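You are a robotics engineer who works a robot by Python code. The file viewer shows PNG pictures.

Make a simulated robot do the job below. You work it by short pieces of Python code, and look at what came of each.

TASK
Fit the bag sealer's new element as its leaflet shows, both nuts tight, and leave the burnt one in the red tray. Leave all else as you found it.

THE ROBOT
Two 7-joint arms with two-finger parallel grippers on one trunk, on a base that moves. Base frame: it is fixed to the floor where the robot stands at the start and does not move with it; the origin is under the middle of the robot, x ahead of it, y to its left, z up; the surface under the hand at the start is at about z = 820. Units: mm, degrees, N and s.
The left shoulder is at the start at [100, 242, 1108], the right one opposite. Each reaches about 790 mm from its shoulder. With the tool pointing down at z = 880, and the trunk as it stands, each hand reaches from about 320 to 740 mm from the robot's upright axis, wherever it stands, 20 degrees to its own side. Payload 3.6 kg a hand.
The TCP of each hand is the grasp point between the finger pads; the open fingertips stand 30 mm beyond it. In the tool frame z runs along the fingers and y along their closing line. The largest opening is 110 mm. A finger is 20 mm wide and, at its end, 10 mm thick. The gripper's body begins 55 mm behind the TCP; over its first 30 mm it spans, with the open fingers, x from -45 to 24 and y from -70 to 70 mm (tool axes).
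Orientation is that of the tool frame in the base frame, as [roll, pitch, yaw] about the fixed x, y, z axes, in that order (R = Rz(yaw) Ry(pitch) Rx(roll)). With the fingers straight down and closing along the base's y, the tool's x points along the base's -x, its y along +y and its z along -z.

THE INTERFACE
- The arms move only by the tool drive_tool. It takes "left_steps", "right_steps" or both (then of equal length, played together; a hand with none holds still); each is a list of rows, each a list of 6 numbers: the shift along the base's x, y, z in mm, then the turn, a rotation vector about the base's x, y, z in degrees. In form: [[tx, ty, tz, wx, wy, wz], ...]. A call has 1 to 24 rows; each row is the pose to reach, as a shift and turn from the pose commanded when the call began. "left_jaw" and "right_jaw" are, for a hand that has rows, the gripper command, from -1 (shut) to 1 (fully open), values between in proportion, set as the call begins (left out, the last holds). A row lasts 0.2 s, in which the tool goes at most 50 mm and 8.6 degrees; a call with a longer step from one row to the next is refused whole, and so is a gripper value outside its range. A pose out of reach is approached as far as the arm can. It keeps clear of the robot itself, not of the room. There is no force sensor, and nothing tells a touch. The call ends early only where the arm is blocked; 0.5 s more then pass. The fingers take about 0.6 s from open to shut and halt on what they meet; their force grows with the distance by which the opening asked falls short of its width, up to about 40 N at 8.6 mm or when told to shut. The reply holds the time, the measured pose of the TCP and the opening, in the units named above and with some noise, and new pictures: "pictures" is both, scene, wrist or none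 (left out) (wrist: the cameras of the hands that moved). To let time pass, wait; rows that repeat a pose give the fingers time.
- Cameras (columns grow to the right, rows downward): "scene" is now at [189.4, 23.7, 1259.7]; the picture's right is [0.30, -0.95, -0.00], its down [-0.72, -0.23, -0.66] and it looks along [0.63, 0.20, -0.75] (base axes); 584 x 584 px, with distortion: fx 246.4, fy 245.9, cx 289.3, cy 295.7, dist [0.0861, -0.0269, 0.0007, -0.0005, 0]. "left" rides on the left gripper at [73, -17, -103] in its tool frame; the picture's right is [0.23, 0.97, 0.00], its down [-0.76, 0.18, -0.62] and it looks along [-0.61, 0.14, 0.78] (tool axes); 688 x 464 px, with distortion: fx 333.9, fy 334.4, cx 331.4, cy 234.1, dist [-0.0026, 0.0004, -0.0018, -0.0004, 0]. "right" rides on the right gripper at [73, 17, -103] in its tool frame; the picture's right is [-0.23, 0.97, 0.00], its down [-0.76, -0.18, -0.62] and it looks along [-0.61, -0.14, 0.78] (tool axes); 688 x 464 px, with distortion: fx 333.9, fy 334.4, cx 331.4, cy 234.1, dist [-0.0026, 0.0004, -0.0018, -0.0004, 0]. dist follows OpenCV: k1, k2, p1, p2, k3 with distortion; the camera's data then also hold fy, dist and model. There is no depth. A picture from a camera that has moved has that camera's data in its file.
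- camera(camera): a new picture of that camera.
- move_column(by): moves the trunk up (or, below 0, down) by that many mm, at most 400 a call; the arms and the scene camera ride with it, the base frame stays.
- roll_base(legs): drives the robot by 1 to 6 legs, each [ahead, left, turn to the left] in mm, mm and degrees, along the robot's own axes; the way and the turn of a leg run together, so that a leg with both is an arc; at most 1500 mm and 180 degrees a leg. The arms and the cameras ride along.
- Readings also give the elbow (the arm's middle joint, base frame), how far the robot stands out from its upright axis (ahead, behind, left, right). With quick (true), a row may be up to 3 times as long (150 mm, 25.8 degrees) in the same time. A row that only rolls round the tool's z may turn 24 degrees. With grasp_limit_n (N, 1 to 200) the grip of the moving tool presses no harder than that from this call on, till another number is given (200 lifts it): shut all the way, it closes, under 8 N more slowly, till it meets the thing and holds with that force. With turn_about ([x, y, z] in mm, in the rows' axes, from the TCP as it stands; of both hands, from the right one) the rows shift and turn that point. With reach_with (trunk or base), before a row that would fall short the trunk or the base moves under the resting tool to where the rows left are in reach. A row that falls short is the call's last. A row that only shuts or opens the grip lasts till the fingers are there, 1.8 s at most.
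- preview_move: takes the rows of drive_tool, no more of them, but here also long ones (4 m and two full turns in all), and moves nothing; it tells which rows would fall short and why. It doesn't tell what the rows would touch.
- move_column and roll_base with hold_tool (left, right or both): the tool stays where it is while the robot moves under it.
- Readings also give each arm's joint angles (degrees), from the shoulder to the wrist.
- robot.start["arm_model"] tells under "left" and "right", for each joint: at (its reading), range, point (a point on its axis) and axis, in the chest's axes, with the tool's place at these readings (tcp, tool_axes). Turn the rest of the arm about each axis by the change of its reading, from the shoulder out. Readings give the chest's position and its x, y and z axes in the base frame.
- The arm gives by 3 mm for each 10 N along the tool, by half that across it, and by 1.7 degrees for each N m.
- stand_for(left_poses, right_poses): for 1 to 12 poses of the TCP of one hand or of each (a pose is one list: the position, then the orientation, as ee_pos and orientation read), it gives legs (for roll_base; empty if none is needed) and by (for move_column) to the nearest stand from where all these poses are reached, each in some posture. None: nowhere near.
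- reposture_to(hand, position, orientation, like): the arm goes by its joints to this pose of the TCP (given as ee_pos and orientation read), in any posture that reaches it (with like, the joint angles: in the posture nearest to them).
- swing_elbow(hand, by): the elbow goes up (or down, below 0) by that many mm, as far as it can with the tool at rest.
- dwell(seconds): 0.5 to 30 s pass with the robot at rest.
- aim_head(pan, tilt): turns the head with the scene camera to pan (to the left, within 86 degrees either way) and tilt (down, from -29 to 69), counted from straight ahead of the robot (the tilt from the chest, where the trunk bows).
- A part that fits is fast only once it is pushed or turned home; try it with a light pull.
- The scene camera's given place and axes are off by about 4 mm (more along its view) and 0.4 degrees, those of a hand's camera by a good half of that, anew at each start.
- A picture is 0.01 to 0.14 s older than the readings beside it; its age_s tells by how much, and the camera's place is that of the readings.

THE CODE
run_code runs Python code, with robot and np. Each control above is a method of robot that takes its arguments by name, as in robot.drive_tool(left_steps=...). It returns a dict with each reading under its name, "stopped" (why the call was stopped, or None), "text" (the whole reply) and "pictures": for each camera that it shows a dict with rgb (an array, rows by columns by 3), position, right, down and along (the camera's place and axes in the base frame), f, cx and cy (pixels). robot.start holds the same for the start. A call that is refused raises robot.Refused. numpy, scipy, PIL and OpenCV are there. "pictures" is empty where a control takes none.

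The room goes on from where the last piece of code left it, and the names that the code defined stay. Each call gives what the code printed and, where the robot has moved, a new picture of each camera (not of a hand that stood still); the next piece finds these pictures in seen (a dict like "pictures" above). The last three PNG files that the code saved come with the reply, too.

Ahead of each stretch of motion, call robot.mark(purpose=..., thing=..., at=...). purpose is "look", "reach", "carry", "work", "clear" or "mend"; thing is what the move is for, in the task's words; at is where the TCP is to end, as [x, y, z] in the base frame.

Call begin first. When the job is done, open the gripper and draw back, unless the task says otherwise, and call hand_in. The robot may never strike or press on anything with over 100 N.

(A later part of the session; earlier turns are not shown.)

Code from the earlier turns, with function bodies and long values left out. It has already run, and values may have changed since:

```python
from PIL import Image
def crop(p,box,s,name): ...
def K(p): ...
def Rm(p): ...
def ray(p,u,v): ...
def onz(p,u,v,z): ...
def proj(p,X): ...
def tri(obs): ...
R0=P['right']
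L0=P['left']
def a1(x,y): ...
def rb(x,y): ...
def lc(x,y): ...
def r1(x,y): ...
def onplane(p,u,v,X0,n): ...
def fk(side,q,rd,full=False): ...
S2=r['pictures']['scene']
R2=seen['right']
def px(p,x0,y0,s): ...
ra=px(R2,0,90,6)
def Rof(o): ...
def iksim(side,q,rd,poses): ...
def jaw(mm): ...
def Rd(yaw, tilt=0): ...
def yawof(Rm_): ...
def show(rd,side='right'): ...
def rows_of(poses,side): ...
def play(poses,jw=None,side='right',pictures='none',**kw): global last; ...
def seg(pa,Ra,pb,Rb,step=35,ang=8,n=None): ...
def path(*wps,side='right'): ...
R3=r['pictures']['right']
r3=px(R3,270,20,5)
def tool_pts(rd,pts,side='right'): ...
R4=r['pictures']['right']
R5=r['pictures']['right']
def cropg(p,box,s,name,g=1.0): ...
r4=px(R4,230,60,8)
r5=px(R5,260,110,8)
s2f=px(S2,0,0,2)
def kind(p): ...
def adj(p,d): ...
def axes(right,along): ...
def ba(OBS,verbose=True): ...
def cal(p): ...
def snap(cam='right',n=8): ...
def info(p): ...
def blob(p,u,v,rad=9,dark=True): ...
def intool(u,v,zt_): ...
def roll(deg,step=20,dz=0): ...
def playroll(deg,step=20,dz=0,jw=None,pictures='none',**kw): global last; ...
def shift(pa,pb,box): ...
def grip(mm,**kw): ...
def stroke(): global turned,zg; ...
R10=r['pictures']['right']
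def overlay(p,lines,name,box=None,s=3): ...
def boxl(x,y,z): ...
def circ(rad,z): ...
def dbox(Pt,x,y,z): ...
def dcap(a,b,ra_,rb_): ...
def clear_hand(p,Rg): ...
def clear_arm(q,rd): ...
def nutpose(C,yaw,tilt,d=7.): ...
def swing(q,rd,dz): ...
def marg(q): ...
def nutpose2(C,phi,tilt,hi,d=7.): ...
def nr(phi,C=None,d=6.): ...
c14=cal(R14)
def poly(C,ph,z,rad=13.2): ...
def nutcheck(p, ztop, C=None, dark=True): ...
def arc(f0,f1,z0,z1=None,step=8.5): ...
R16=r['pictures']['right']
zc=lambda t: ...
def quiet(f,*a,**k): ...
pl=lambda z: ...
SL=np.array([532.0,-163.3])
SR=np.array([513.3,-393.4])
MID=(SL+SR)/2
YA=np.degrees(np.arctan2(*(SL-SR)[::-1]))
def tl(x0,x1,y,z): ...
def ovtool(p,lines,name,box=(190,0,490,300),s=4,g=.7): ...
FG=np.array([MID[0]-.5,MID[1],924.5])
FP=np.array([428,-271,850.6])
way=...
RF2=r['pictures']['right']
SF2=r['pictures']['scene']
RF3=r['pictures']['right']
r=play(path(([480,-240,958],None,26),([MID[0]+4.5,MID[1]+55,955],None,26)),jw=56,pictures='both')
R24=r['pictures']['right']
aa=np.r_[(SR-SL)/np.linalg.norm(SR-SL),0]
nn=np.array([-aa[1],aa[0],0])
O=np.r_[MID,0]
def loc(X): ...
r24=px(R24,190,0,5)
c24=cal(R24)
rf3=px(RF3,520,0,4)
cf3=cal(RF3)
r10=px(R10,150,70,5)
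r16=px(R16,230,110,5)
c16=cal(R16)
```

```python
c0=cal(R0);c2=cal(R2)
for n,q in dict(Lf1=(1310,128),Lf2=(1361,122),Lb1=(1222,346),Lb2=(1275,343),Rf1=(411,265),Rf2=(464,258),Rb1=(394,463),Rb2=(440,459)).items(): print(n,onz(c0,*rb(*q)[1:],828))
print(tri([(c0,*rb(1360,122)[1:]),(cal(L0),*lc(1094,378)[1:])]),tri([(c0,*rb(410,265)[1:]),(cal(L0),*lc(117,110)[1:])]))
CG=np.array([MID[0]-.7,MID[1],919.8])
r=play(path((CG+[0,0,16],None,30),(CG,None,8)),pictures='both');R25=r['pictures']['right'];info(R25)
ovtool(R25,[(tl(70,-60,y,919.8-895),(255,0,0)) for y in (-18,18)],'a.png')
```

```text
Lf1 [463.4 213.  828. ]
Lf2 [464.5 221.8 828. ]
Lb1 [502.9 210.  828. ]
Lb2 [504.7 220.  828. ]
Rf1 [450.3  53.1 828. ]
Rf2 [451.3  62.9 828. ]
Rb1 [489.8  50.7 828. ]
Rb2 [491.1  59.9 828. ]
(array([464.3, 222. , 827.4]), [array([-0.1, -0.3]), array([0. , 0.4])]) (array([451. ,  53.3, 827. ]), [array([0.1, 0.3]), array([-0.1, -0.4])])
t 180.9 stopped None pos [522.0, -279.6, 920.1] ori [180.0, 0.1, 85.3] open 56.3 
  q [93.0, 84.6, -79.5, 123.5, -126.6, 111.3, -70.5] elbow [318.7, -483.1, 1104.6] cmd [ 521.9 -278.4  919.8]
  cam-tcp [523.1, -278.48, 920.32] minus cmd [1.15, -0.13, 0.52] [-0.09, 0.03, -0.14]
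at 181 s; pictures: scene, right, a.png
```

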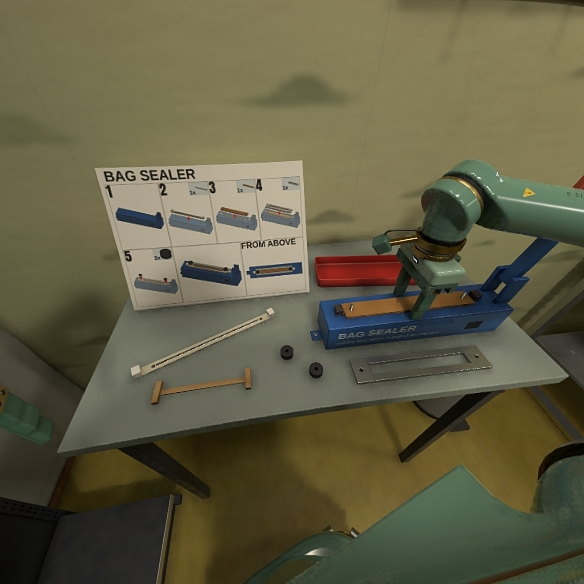

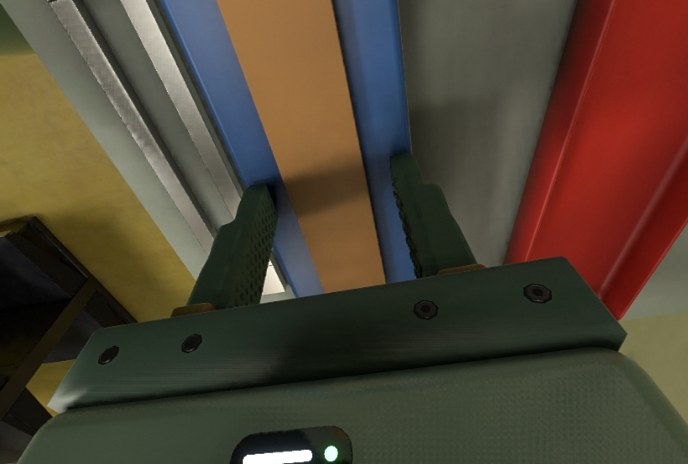

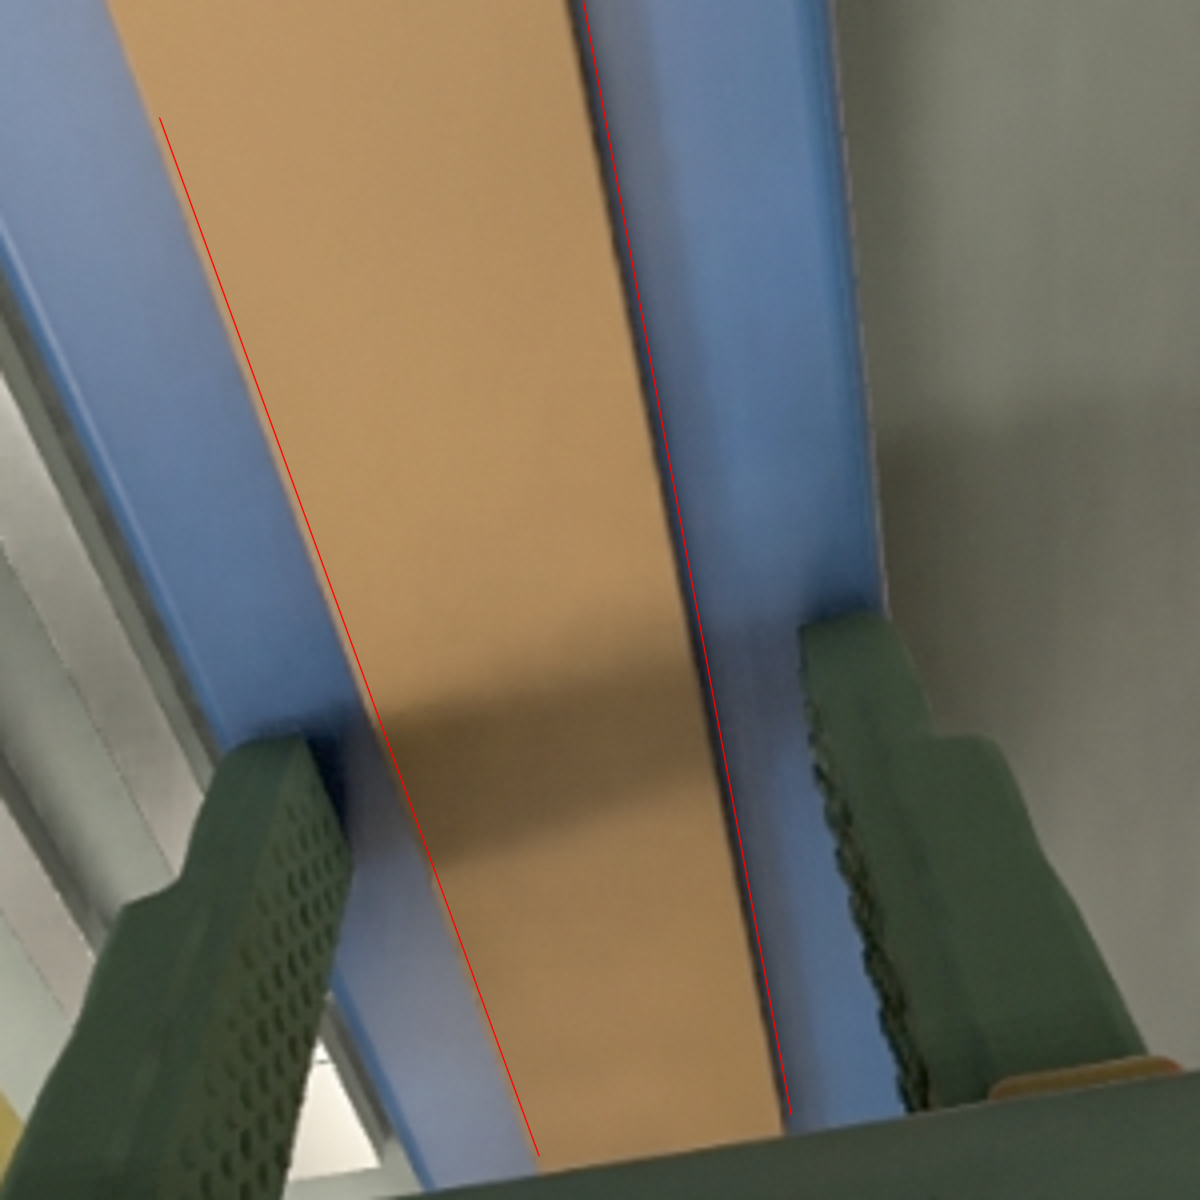

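```python
CG=CG+[-.7,0,-.3]
robot.mark(purpose="carry",thing="cover",at=[477.6,140,856])
r=play([(CG,Rd(YA))],jw=0,pictures='both',grasp_limit_n=20);RC0=r['pictures']['right'];SC0=r['pictures']['scene'];info(RC0)
r=play(path((CG+[0,0,22],None,6)),pictures='both');RC1=r['pictures']['right'];SC1=r['pictures']['scene'];info(RC1)
crop(SC0,(325,265,495,345),8,'a.png');crop(SC1,(325,265,495,345),8,'b.png')
```

```text
t 182.0 stopped None pos [522.6, -278.3, 920.1] ori [180.0, 0.1, 85.2] open 35.2 
  q [93.0, 84.6, -79.5, 123.6, -126.6, 111.3, -70.3] elbow [318.7, -483.1, 1104.6] cmd [ 521.2 -278.4  919.5]
  cam-tcp [522.85, -278.94, 919.77] minus cmd [1.6, -0.59, 0.27] [-0.12, 0.07, -0.12]
t 183.1 stopped None pos [520.8, -278.2, 941.3] ori [180.0, 0.1, 85.3] open 35.2 
  q [95.2, 84.4, -77.6, 123.5, -126.7, 116.1, -72.7] elbow [319.6, -484.0, 1106.3] cmd [ 521.2 -278.4  941.5]
  cam-tcp [523.03, -278.64, 940.9] minus cmd [1.78, -0.29, -0.6] [0.01, 0.03, -0.04]
at 183 s; pictures: scene, right, a.png, b.png
```

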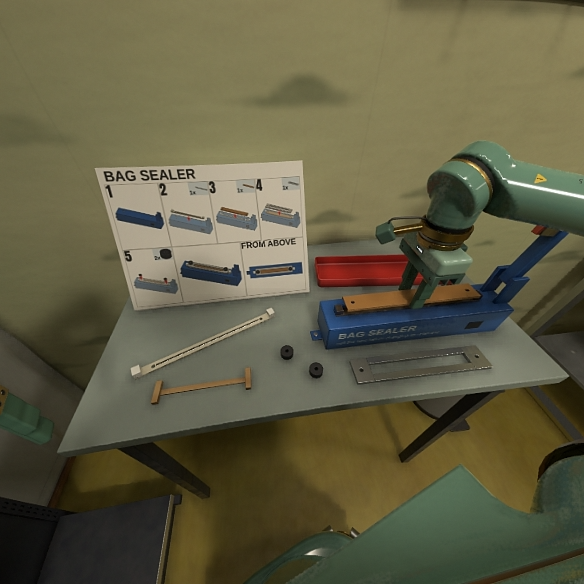

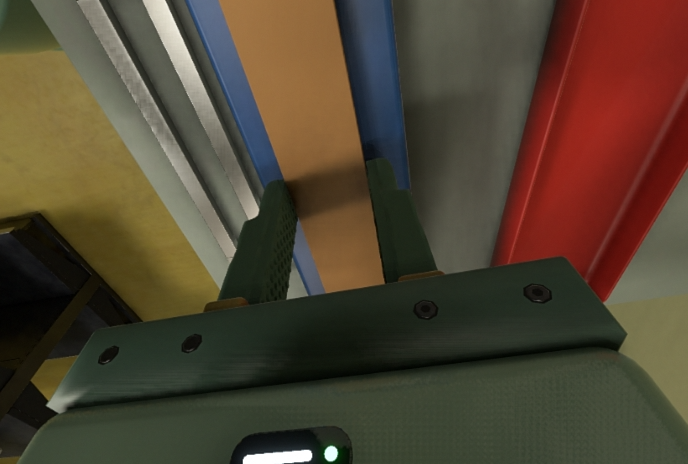

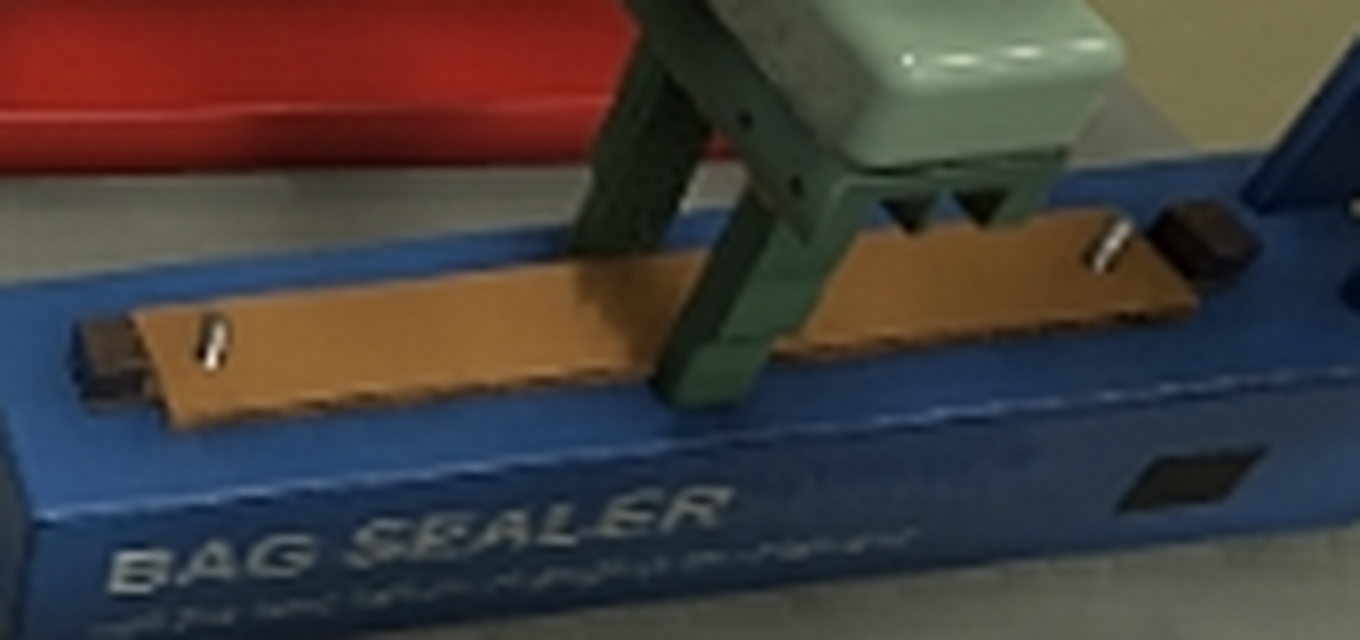

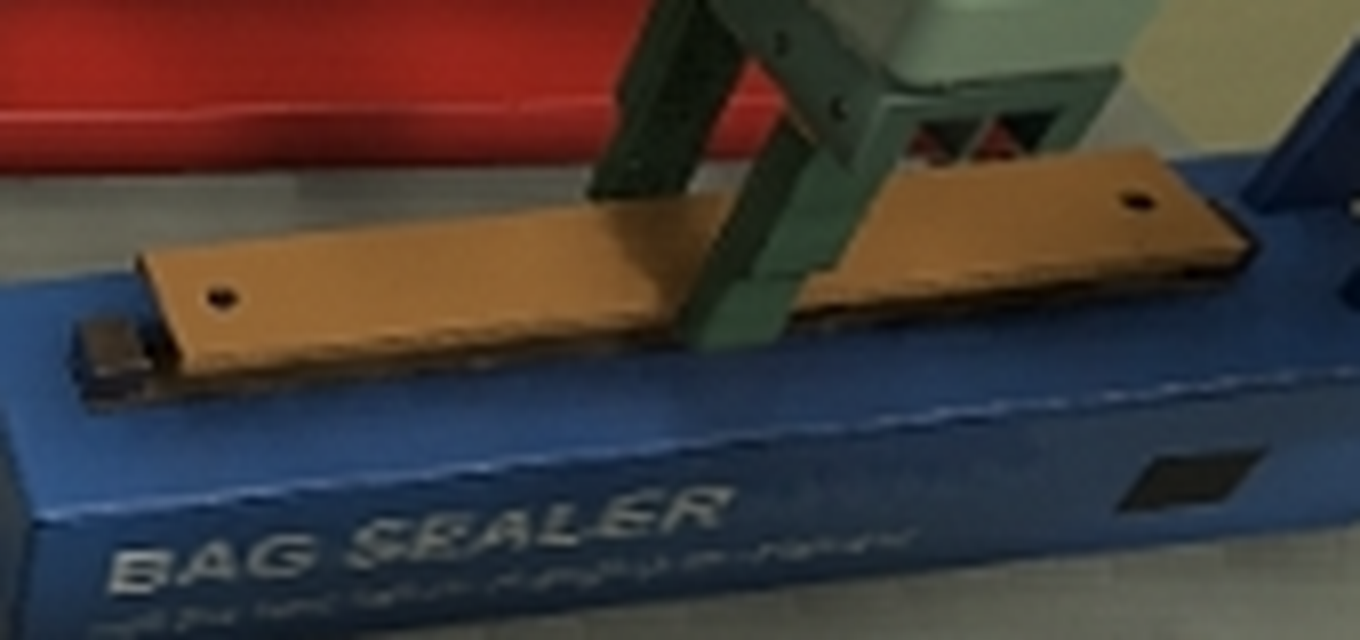

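```python
CP=np.array([477.8,141,855.3])
way=path((CG+[0,20,34],None),([505,-100,960],None,40),([486,60,945],None,40),([479,132,900],None,32),(CP+[0,0,12],None,20))
sim=iksim('right',r['right_joint angles'],r,way);print([int(clear_arm(q,r)) for q,e in sim],sim[-1])
pv=robot.preview_move(right_steps=rows_of(way,'right'))['text'];print(pv,len(way))
if pv.startswith('every') and min(clear_arm(q,r) for q,e in sim)>15:
    r=play(way,pictures='both');RC2=r['pictures']['right'];SC2=r['pictures']['scene'];info(RC2)
    crop(SC2,(100,280,340,440),6,'a.png')
```

```text
[61, 60, 46, 24, 23, 39, 64, 93, 124, 156, 177, 199, 220, 222, 226] (array([  88.5,    8.3,  -83.7,   97. , -143.2,  117.8,  -25.6]), array([ 496.9, -147. , 1035.3]))
every row is in reach 15
t 187.2 stopped None pos [474.8, 140.3, 866.9] ori [-179.9, 0.1, 85.2] open 35.2 
  q [90.2, 8.5, -85.7, 97.4, -140.3, 115.3, -23.3] elbow [496.7, -145.4, 1044.9] cmd [477.8 141.  867.3]
  cam-tcp [476.73, 140.26, 865.98] minus cmd [-1.07, -0.74, -1.32] [-0.06, 0.02, -0.12]
at 187 s; pictures: scene, right, a.png
```

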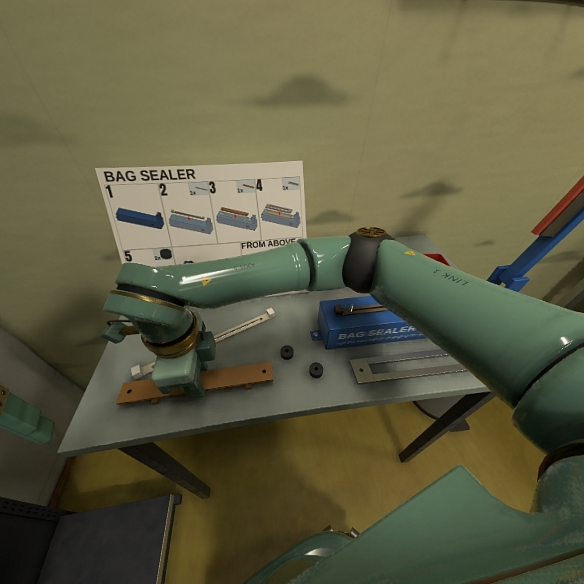

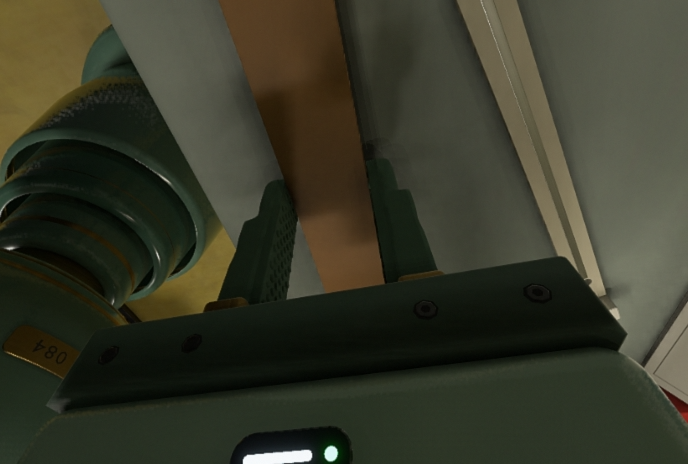

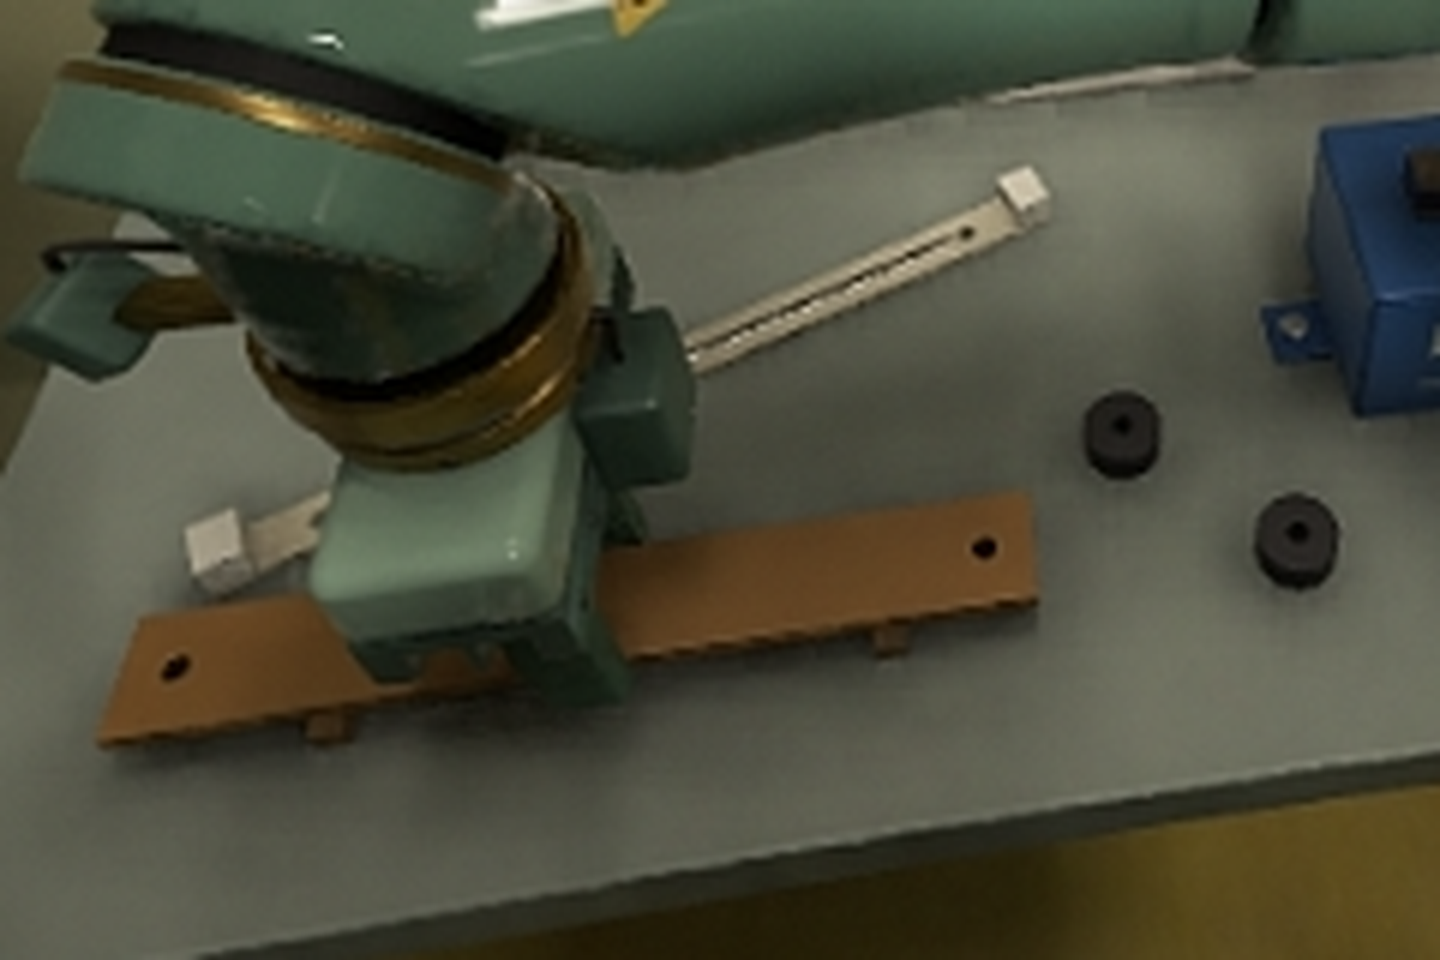

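```python
CP=np.array([478.3,141,855.6])
r=play(path((CP,None,4)),pictures='wrist');info(r['pictures']['right'])
robot.mark(purpose="clear",thing="cover",at=[485,120,930])
r=grip(54,pictures='wrist');RC3=r['pictures']['right'];info(RC3)
r=play(path((CP+[0,0,30],None,16),([490,115,935],None,30)),pictures='both');R26=r['pictures']['right'];S11=r['pictures']['scene'];info(R26)
EG=O+aa*-58+[0,0,918.6]
robot.mark(purpose="reach",thing="burnt element",at=list(map(float,EG)))
way=path(([515,-60,962],None,42),([EG[0]+1,EG[1]+12,950],None,40))
r=play(way,jw=36,pictures='both');R27=r['pictures']['right'];S12=r['pictures']['scene'];info(R27)
cropg(R27,(190,0,490,280),5,'a.png',.7);Image.fromarray(R26['rgb']).resize((1376,928),Image.LANCZOS).save('b.png')
```

```text
t 188.1 stopped None pos [476.6, 141.1, 858.8] ori [-179.9, 0.1, 85.2] open 35.2 
  q [89.4, 8.5, -86.2, 96.8, -140.6, 114.4, -23.3] elbow [499.6, -151.6, 1040.5] cmd [478.3 141.  855.6]
  cam-tcp [477.33, 140.0, 858.89] minus cmd [-0.97, -1.0, 3.29] [-0.05, 0.05, -0.16]
t 188.8 stopped None pos [476.5, 139.8, 856.1] ori [-179.9, 0.2, 85.3] open 53.7 
  q [89.1, 8.5, -86.4, 96.8, -140.8, 114.1, -23.2] elbow [500.5, -146.8, 1039.5] cmd [478.3 141.  855.6]
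  cam-tcp [477.48, 140.07, 854.75] minus cmd [-0.82, -0.93, -0.85] [-0.08, 0.11, -0.21]
t 190.0 stopped None pos [488.6, 114.2, 935.0] ori [-179.9, -0.1, 85.4] open 53.7 
  q [97.8, 13.4, -81.5, 101.5, -135.0, 121.5, -27.3] elbow [510.9, -176.3, 1086.4] cmd [490. 115. 935.]
  cam-tcp [489.52, 112.31, 934.8] minus cmd [-0.48, -2.69, -0.2] [0.04, 0.13, -0.06]
t 192.4 stopped None pos [528.9, -208.3, 950.0] ori [-179.8, -0.2, 85.4] open 36.5 
  q [100.5, 72.7, -81.2, 124.1, -126.3, 117.7, -61.4] elbow [374.8, -452.7, 1107.3] cmd [ 528.3 -208.5  950. ]
  cam-tcp [530.29, -208.08, 949.41] minus cmd [1.94, 0.46, -0.59] [0.32, -0.01, -0.05]
at 192 s; pictures: scene, right, a.png, b.png
```

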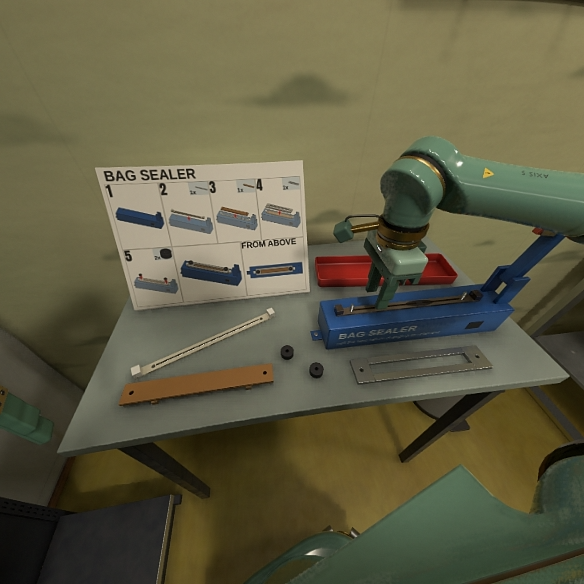

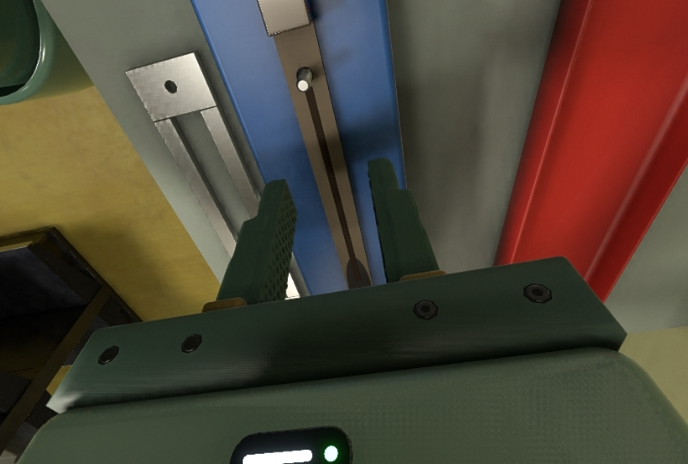

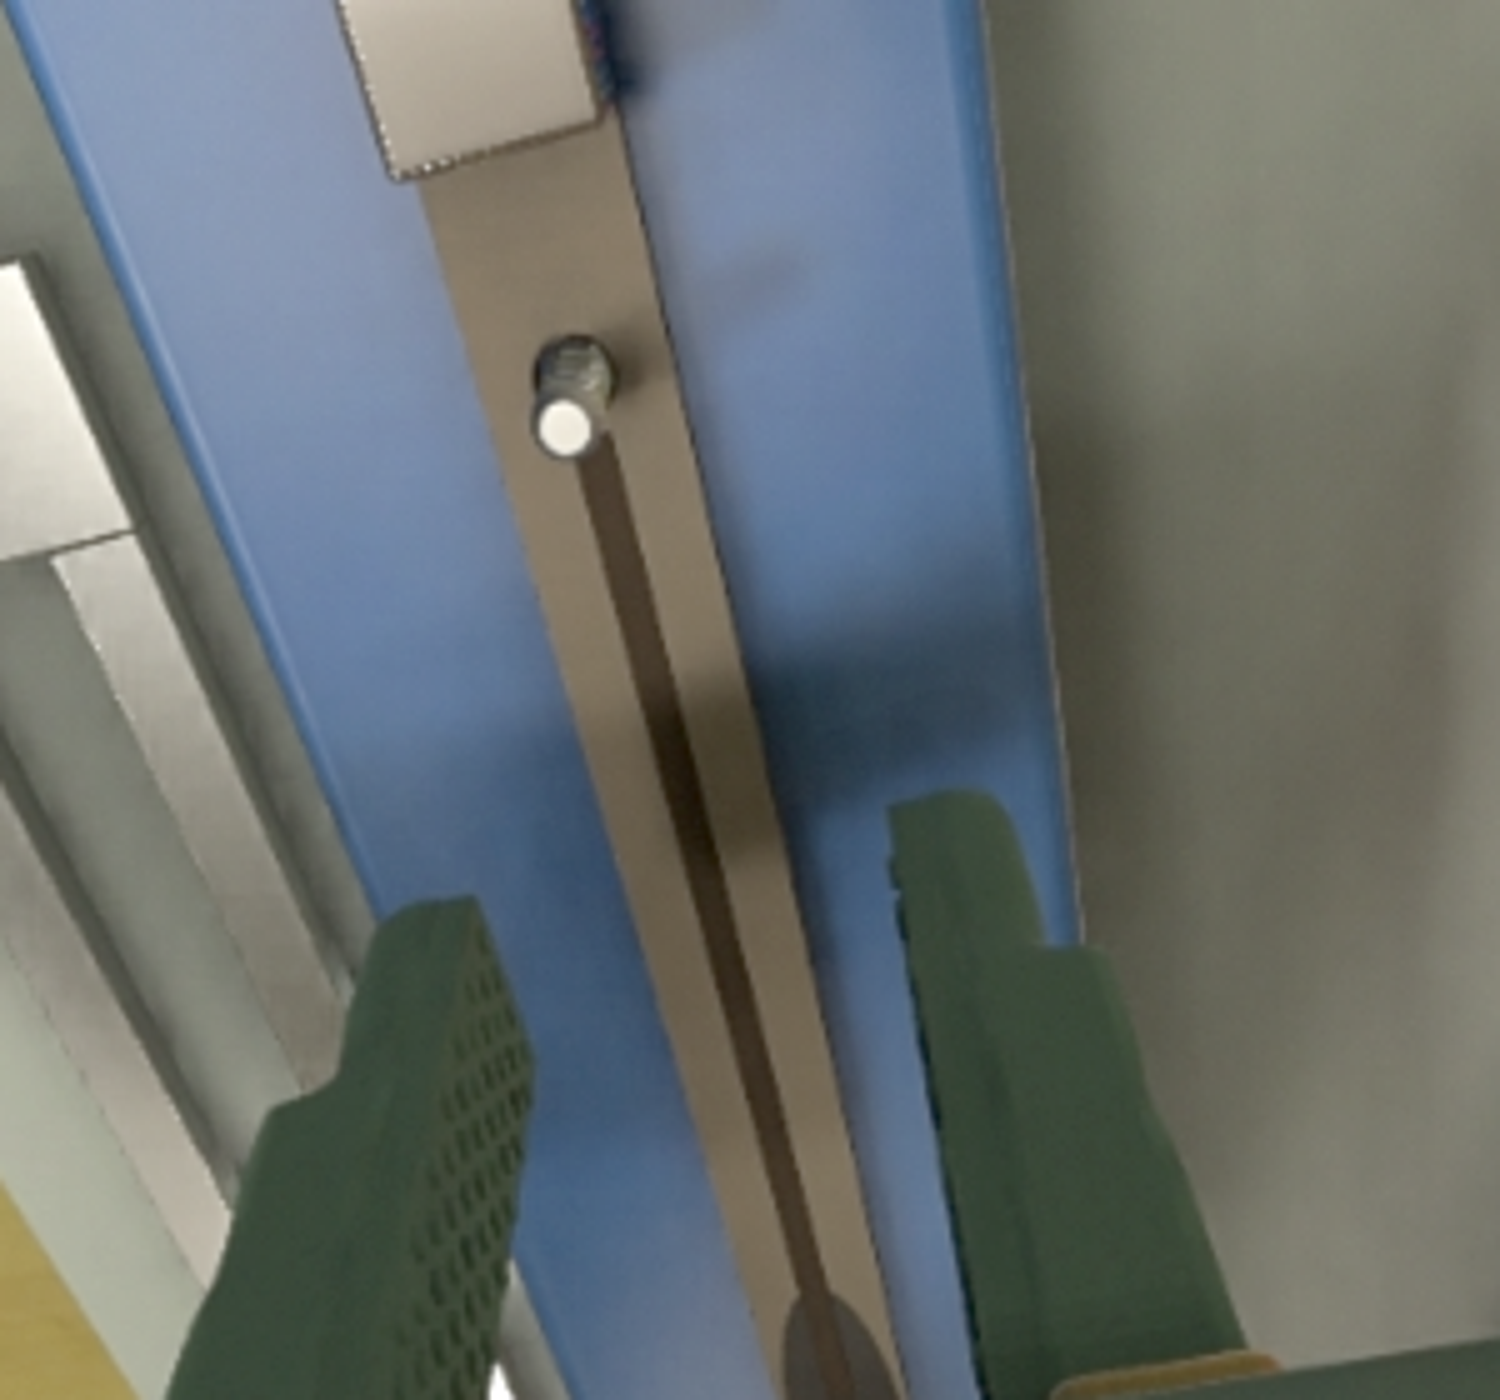

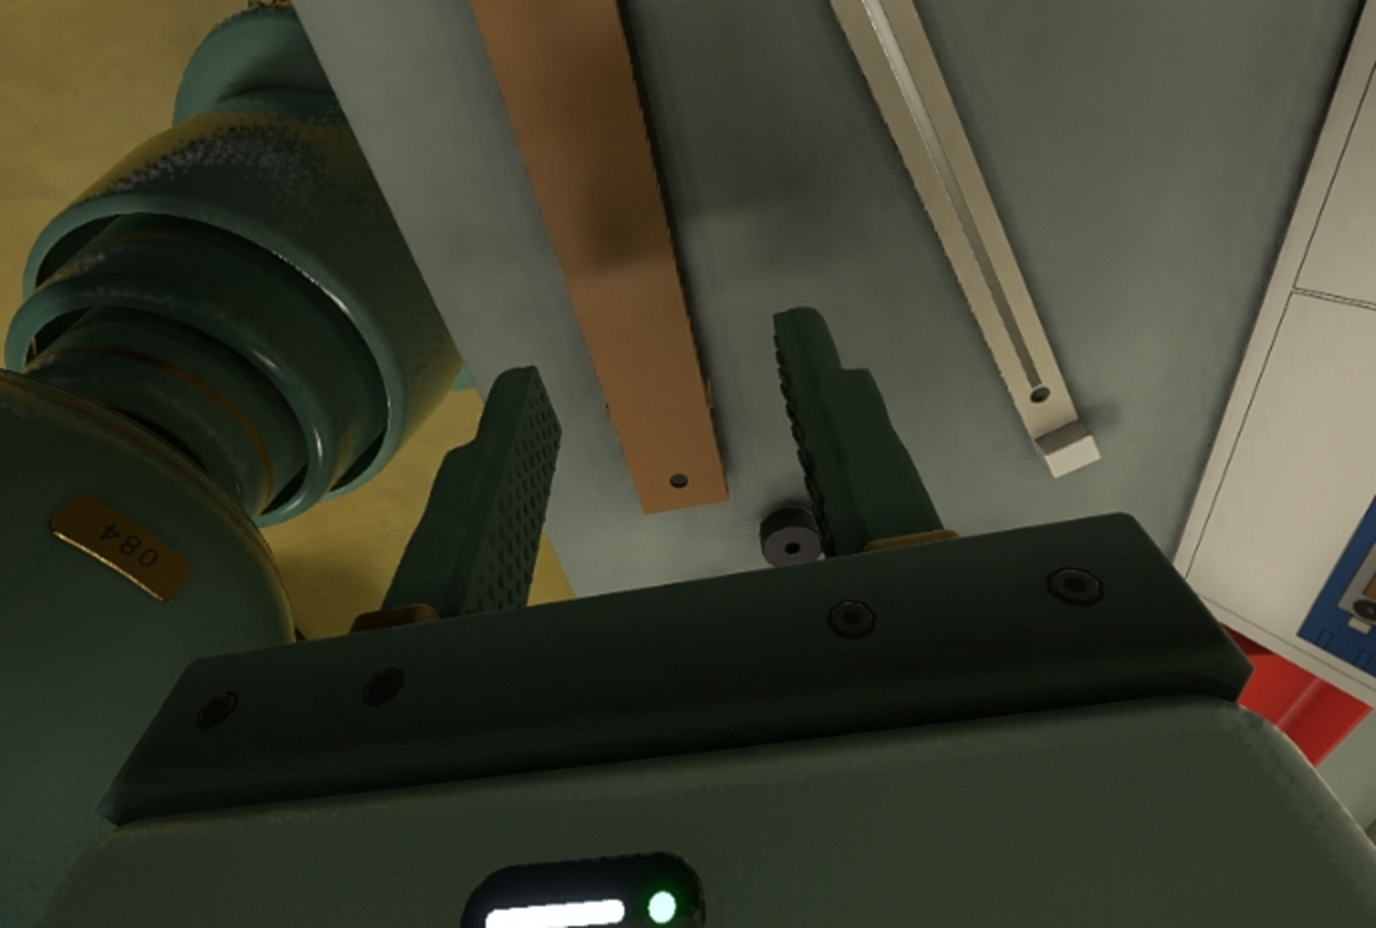

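```python
c27=cal(R27);u,v=blob(R27,302.5,85,8,False);print('tip',loc(onz(c27,u,v,908.5)))
EG=O+aa*-60+nn*-.8+[0,0,918.0]
r=play(path((EG+[0,0,10],None,24),(EG,None,5)),pictures='both');R28=r['pictures']['right'];info(R28)
ovtool(R28,[(tl(70,-60,y,918-891.5),(255,0,0)) for y in (-9,9)],'a.png')
```

```text
tip [-114.8    0.5  908.5]
t 193.5 stopped None pos [527.0, -218.1, 919.6] ori [179.9, -0.1, 85.3] open 36.3 
  q [96.2, 74.8, -82.3, 124.7, -127.3, 112.2, -60.0] elbow [364.7, -457.5, 1100.1] cmd [ 526.7 -218.5  918. ]
  cam-tcp [528.52, -219.36, 920.47] minus cmd [1.8, -0.88, 2.47] [0.17, -0.05, 0.0]
at 194 s; pictures: scene, right, a.png
```

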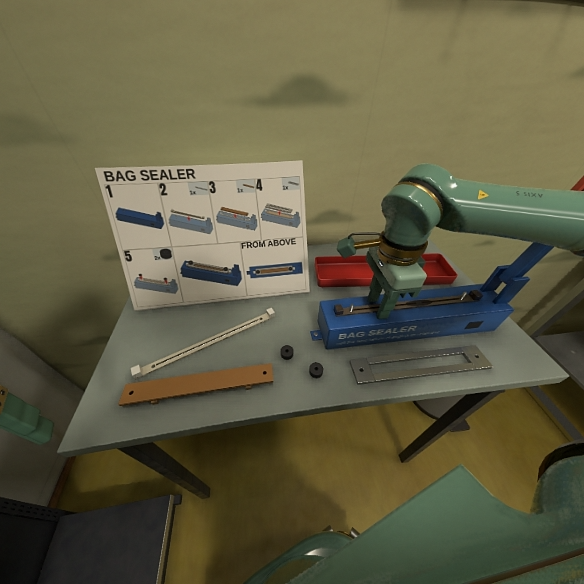

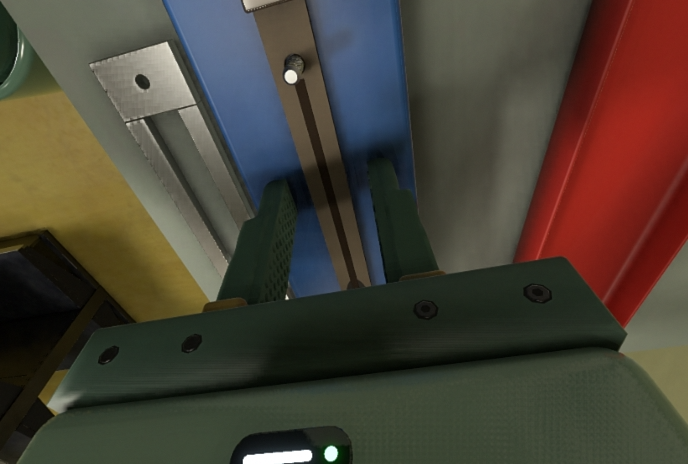

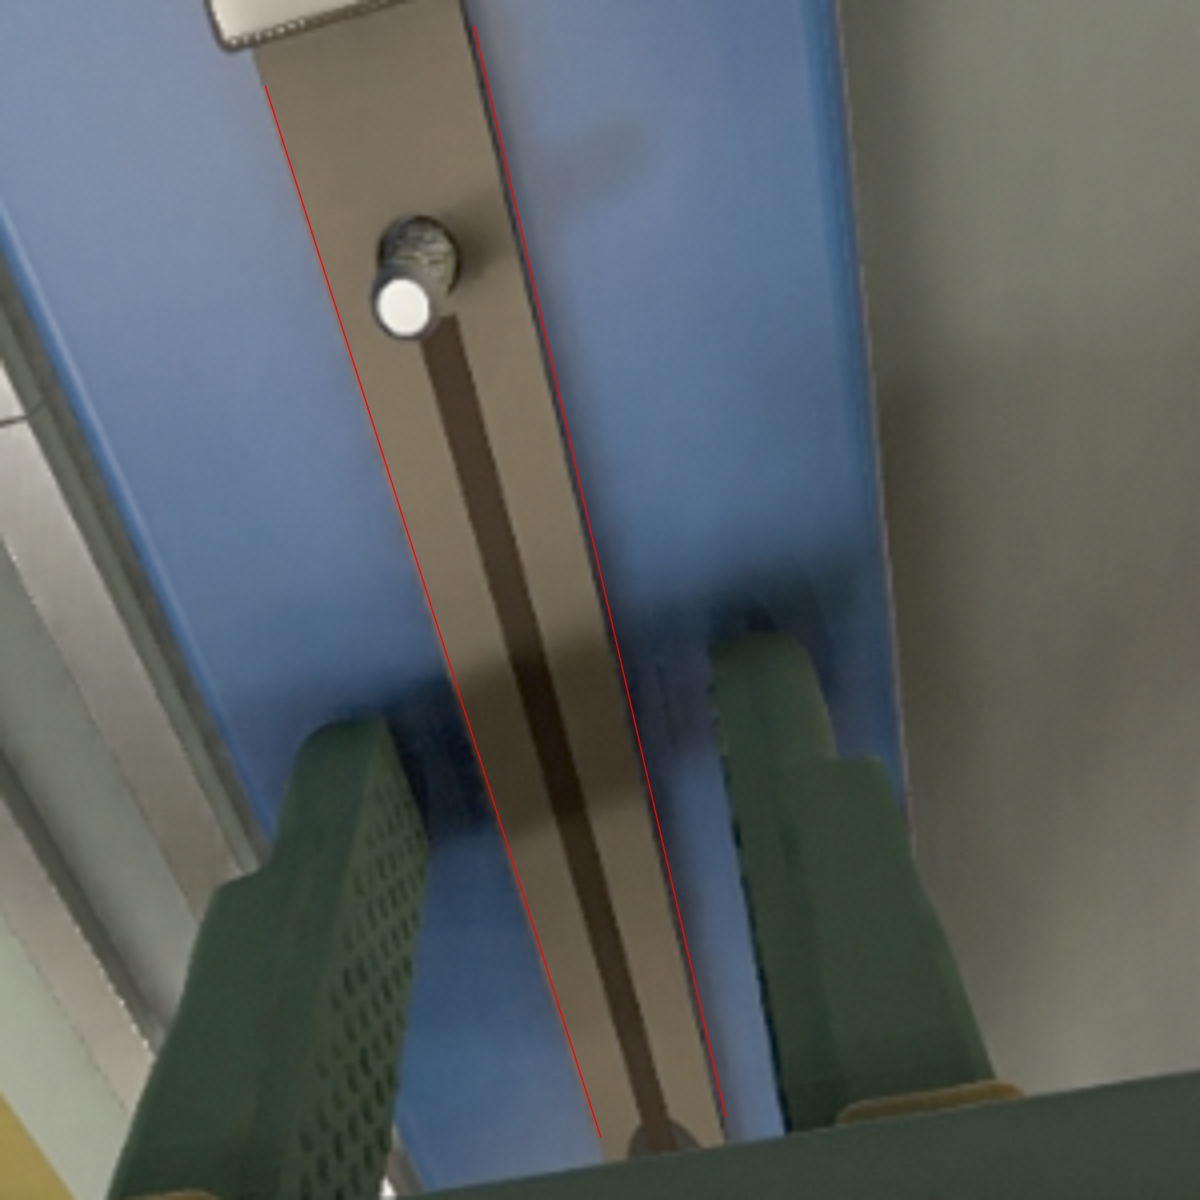

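```python
EG[2]=919.2
robot.mark(purpose="carry",thing="burnt element",at=[700,-270,856])
r=play([(EG,Rd(YA))],jw=0,pictures='both',grasp_limit_n=25);RE0=r['pictures']['right'];SE0=r['pictures']['scene'];info(RE0)
r=play(path((EG+[0,0,24],None,5)),pictures='both');RE1=r['pictures']['right'];SE1=r['pictures']['scene'];info(RE1)
crop(SE0,(325,265,495,345),8,'a.png');crop(SE1,(325,265,495,345),8,'b.png')
ovtool(RE1,[(tl(70,-60,y,27),(255,0,0)) for y in (-9,9)],'c.png')
```

```text
t 194.7 stopped None pos [525.3, -217.7, 920.8] ori [179.9, 0.0, 85.3] open 17.3 
  q [96.3, 74.7, -82.4, 124.9, -127.5, 112.4, -60.1] elbow [364.7, -457.5, 1100.1] cmd [ 526.7 -218.5  919.2]
  cam-tcp [526.68, -218.3, 920.26] minus cmd [-0.03, 0.18, 1.06] [-0.0, -0.1, 0.06]
t 196.1 stopped None pos [525.3, -217.5, 943.0] ori [179.9, 0.0, 85.3] open 17.3 
  q [99.3, 74.8, -81.0, 124.9, -126.7, 116.8, -62.2] elbow [363.5, -458.9, 1108.8] cmd [ 526.7 -218.5  943.2]
  cam-tcp [526.93, -219.32, 942.12] minus cmd [0.21, -0.83, -1.08] [0.12, -0.07, 0.14]
at 196 s; pictures: scene, right, a.png, b.png, c.png
```

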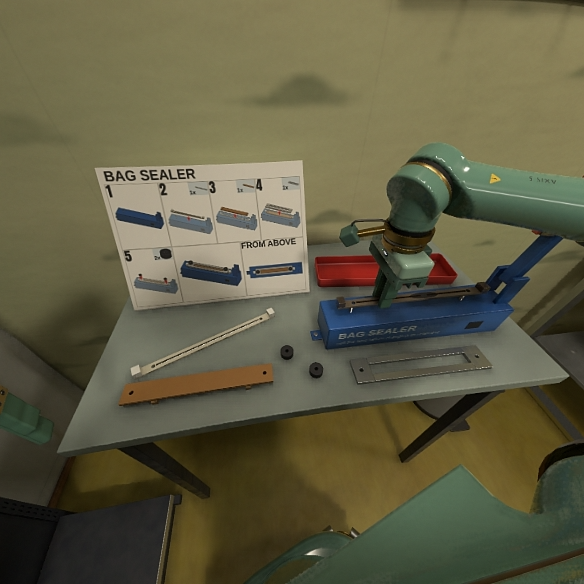

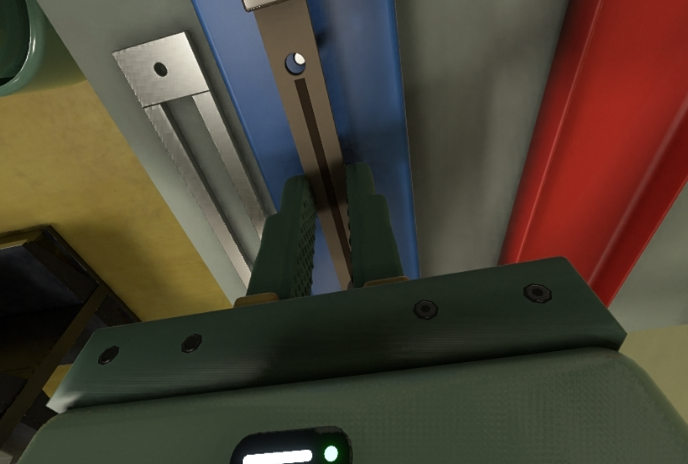

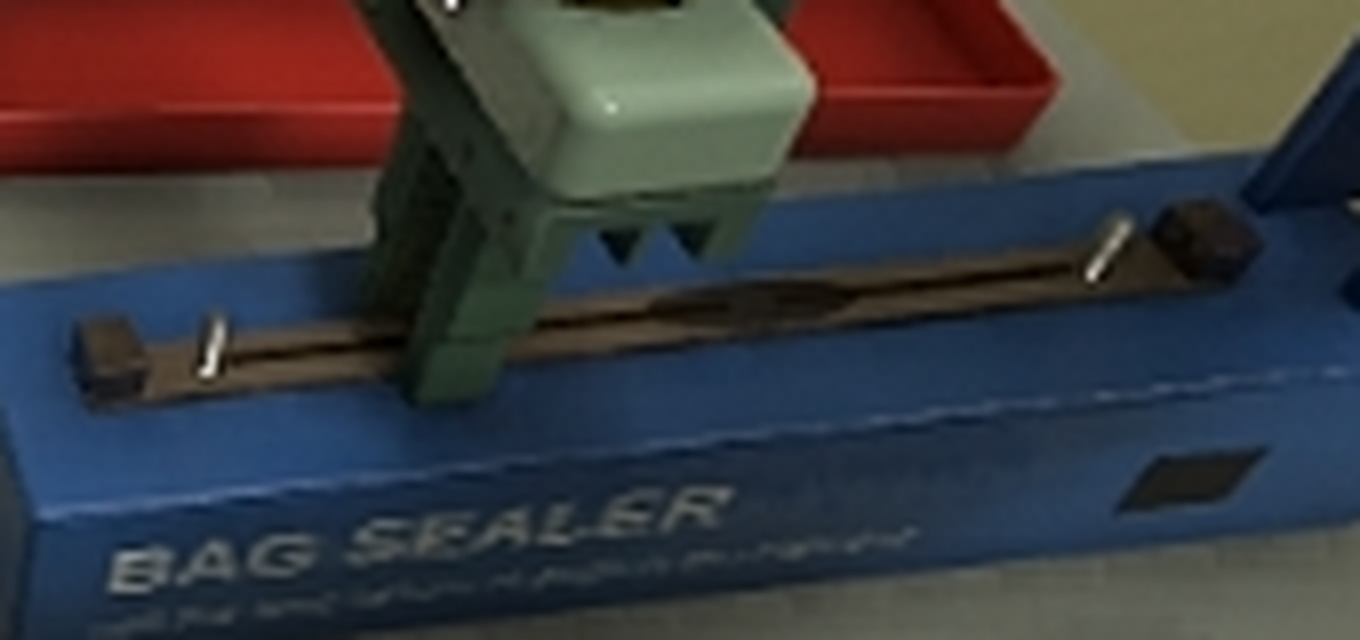

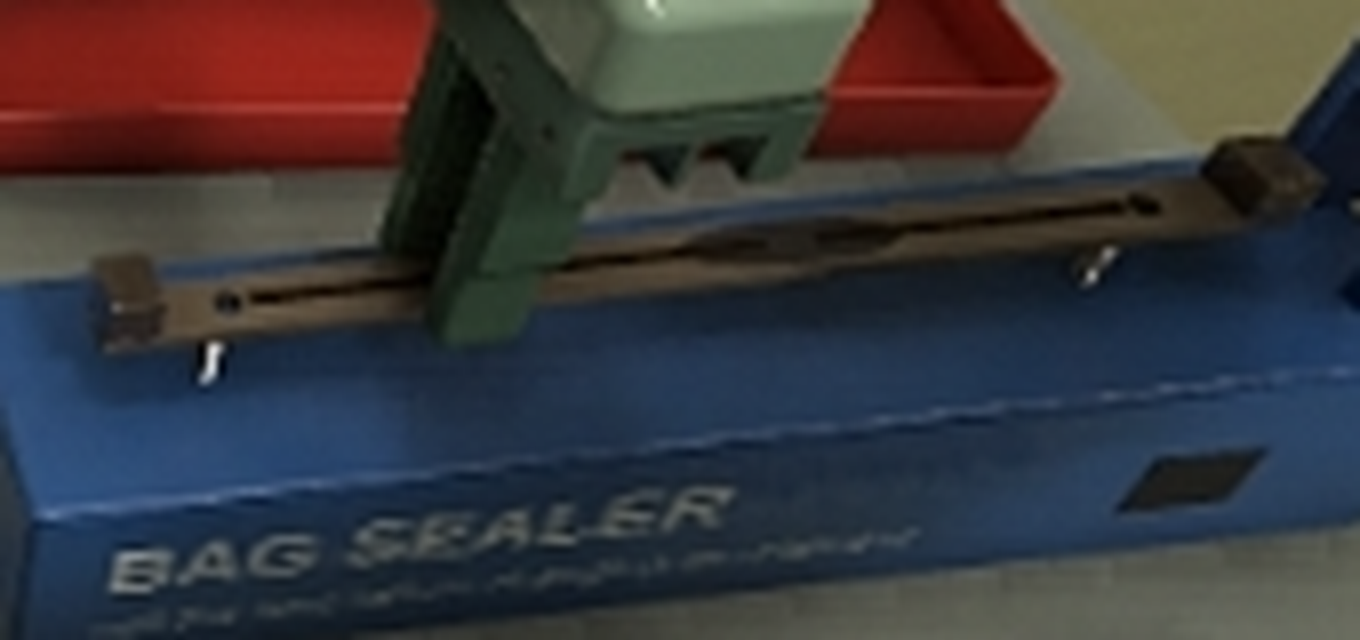

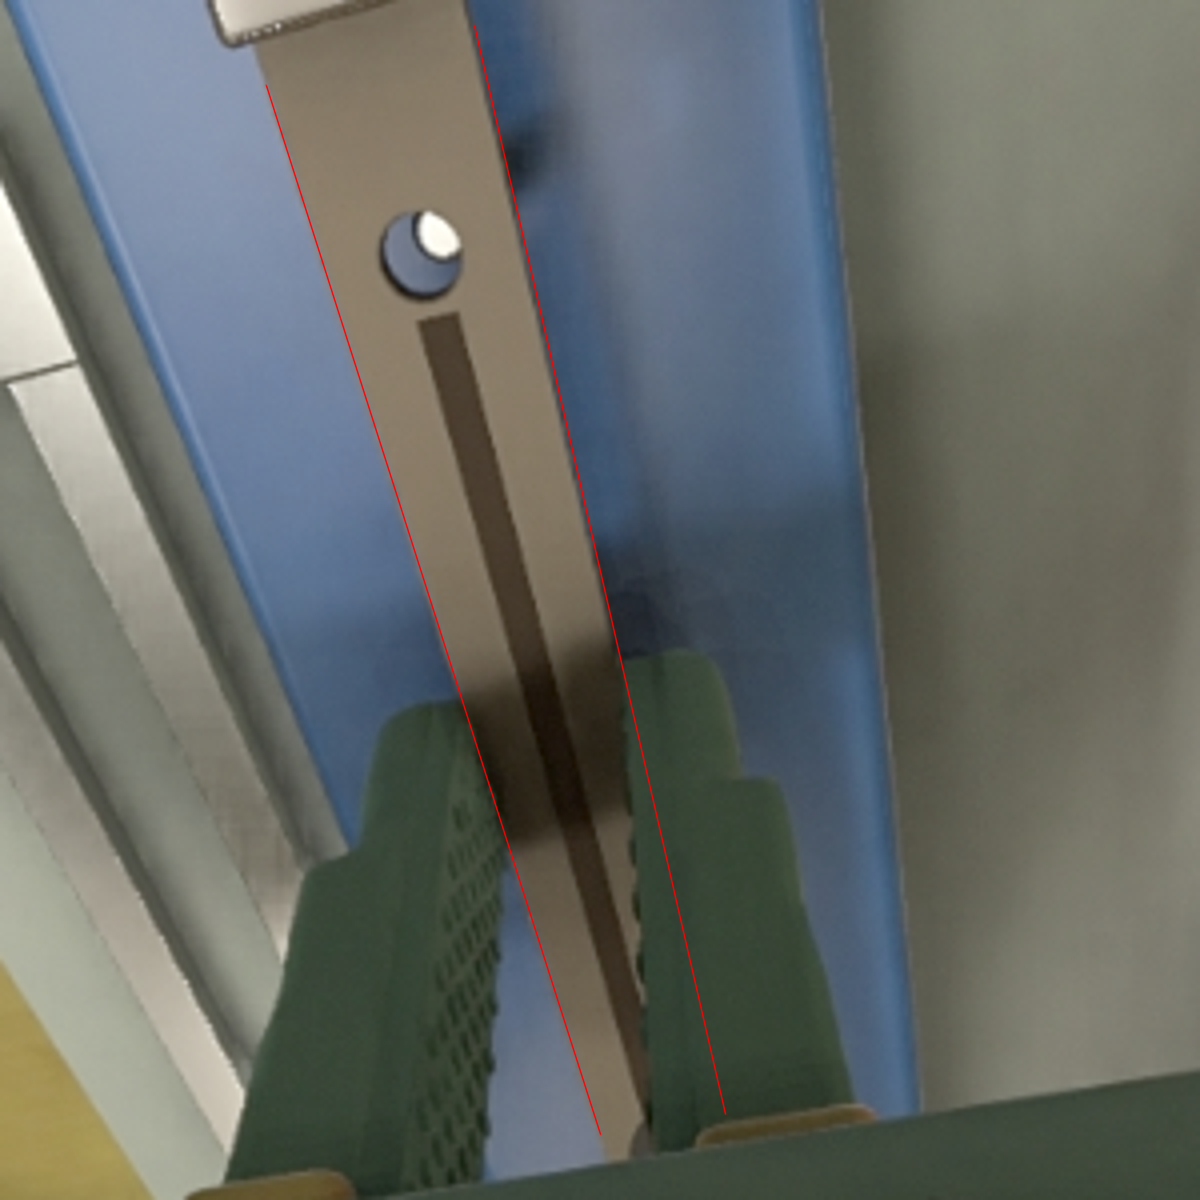

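```python
cs=cal(S12)
c3=cal(R3);c5=cal(R5)
print('FL rim',tri([(c3,548,89),(c5,134,172)]),'BL',tri([(c3,674,90),(c5,12,167)]))
for z in (843,):
    print(onz(c3,548,88,z),onz(c3,675,90,z),onz(c14,478,155,z),onz(c14,590,143,z))
    print([onz(cal(S2),*s2f(*q)[1:],z) for q in ((638,559),(916,548),(883,508),(631,513))])
print(tri([(c14,478,155),(cal(S2),*s2f(916,548)[1:])]),tri([(c14,590,143),(cal(S2),*s2f(883,508)[1:])]))
```

```text
FL rim (array([ 685.3, -149.1,  846.6]), [array([2.3, 0.3]), array([ 2.2, -0.4])]) BL (array([ 773.8, -166.8,  847.6]), [array([-0.1, -0. ]), array([-0.1,  0. ])])
[ 685.4 -149.2  843. ] [ 778.7 -169.   843. ] [ 620.9 -495.3  843. ] [ 717.3 -518.5  843. ]
[array([ 687.3, -149.2,  843. ]), array([ 625.7, -496.2,  843. ]), array([ 711. , -511.6,  843. ]), array([ 784.5, -169.5,  843. ])]
(array([ 617.8, -485.3,  851.2]), [array([0.1, 0.4]), array([-0.1,  0.1])]) (array([ 719.5, -521.7,  838. ]), [array([-1.3, -2.3]), array([ 0.5, -0.7])])
at 196 s; pictures: none, as the robot has not moved
```

```python
TP=np.array([708.5,-270.3,853.5])
way=path((EG+[12,0,34],None),([620,-240,950],Rd(82),35),([700,-266,925],Rd(79.4),30),(TP+[0,0,30],None,22),(TP+[0,0,8],None,12))
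sim=iksim('right',r['right_joint angles'],r,way);print([int(clear_arm(q,r)) for q,e in sim],sim[-1])
pv=robot.preview_move(right_steps=rows_of(way,'right'))['text'];print(pv,len(way))
if pv.startswith('every') and min(clear_arm(q,r) for q,e in sim)>15:
    r=play(way,pictures='both');info(r['pictures']['right']);print(clear_arm(r['right_joint angles'],r))
    crop(r['pictures']['scene'],(300,220,500,340),7,'a.png')
```

```text
[51, 42, 34, 27, 23, 21, 21, 20, 20, 20, 20] (array([  92.2,   54.7,  -83.6,   71.7, -127.6,  103.8,  -82.9]), array([ 443.5, -384.4, 1074.5]))
every row is in reach 11
t 198.7 stopped None pos [707.5, -268.7, 861.1] ori [179.9, 0.0, 79.5] open 17.3 
  q [92.1, 55.1, -83.4, 72.7, -127.8, 103.8, -82.4] elbow [441.8, -386.7, 1073.1] cmd [ 708.5 -270.3  861.5]
  cam-tcp [708.19, -271.72, 861.11] minus cmd [-0.31, -1.42, -0.39] [0.0, -0.17, 0.04]
20.277617455484915
at 199 s; pictures: scene, right, a.png
```

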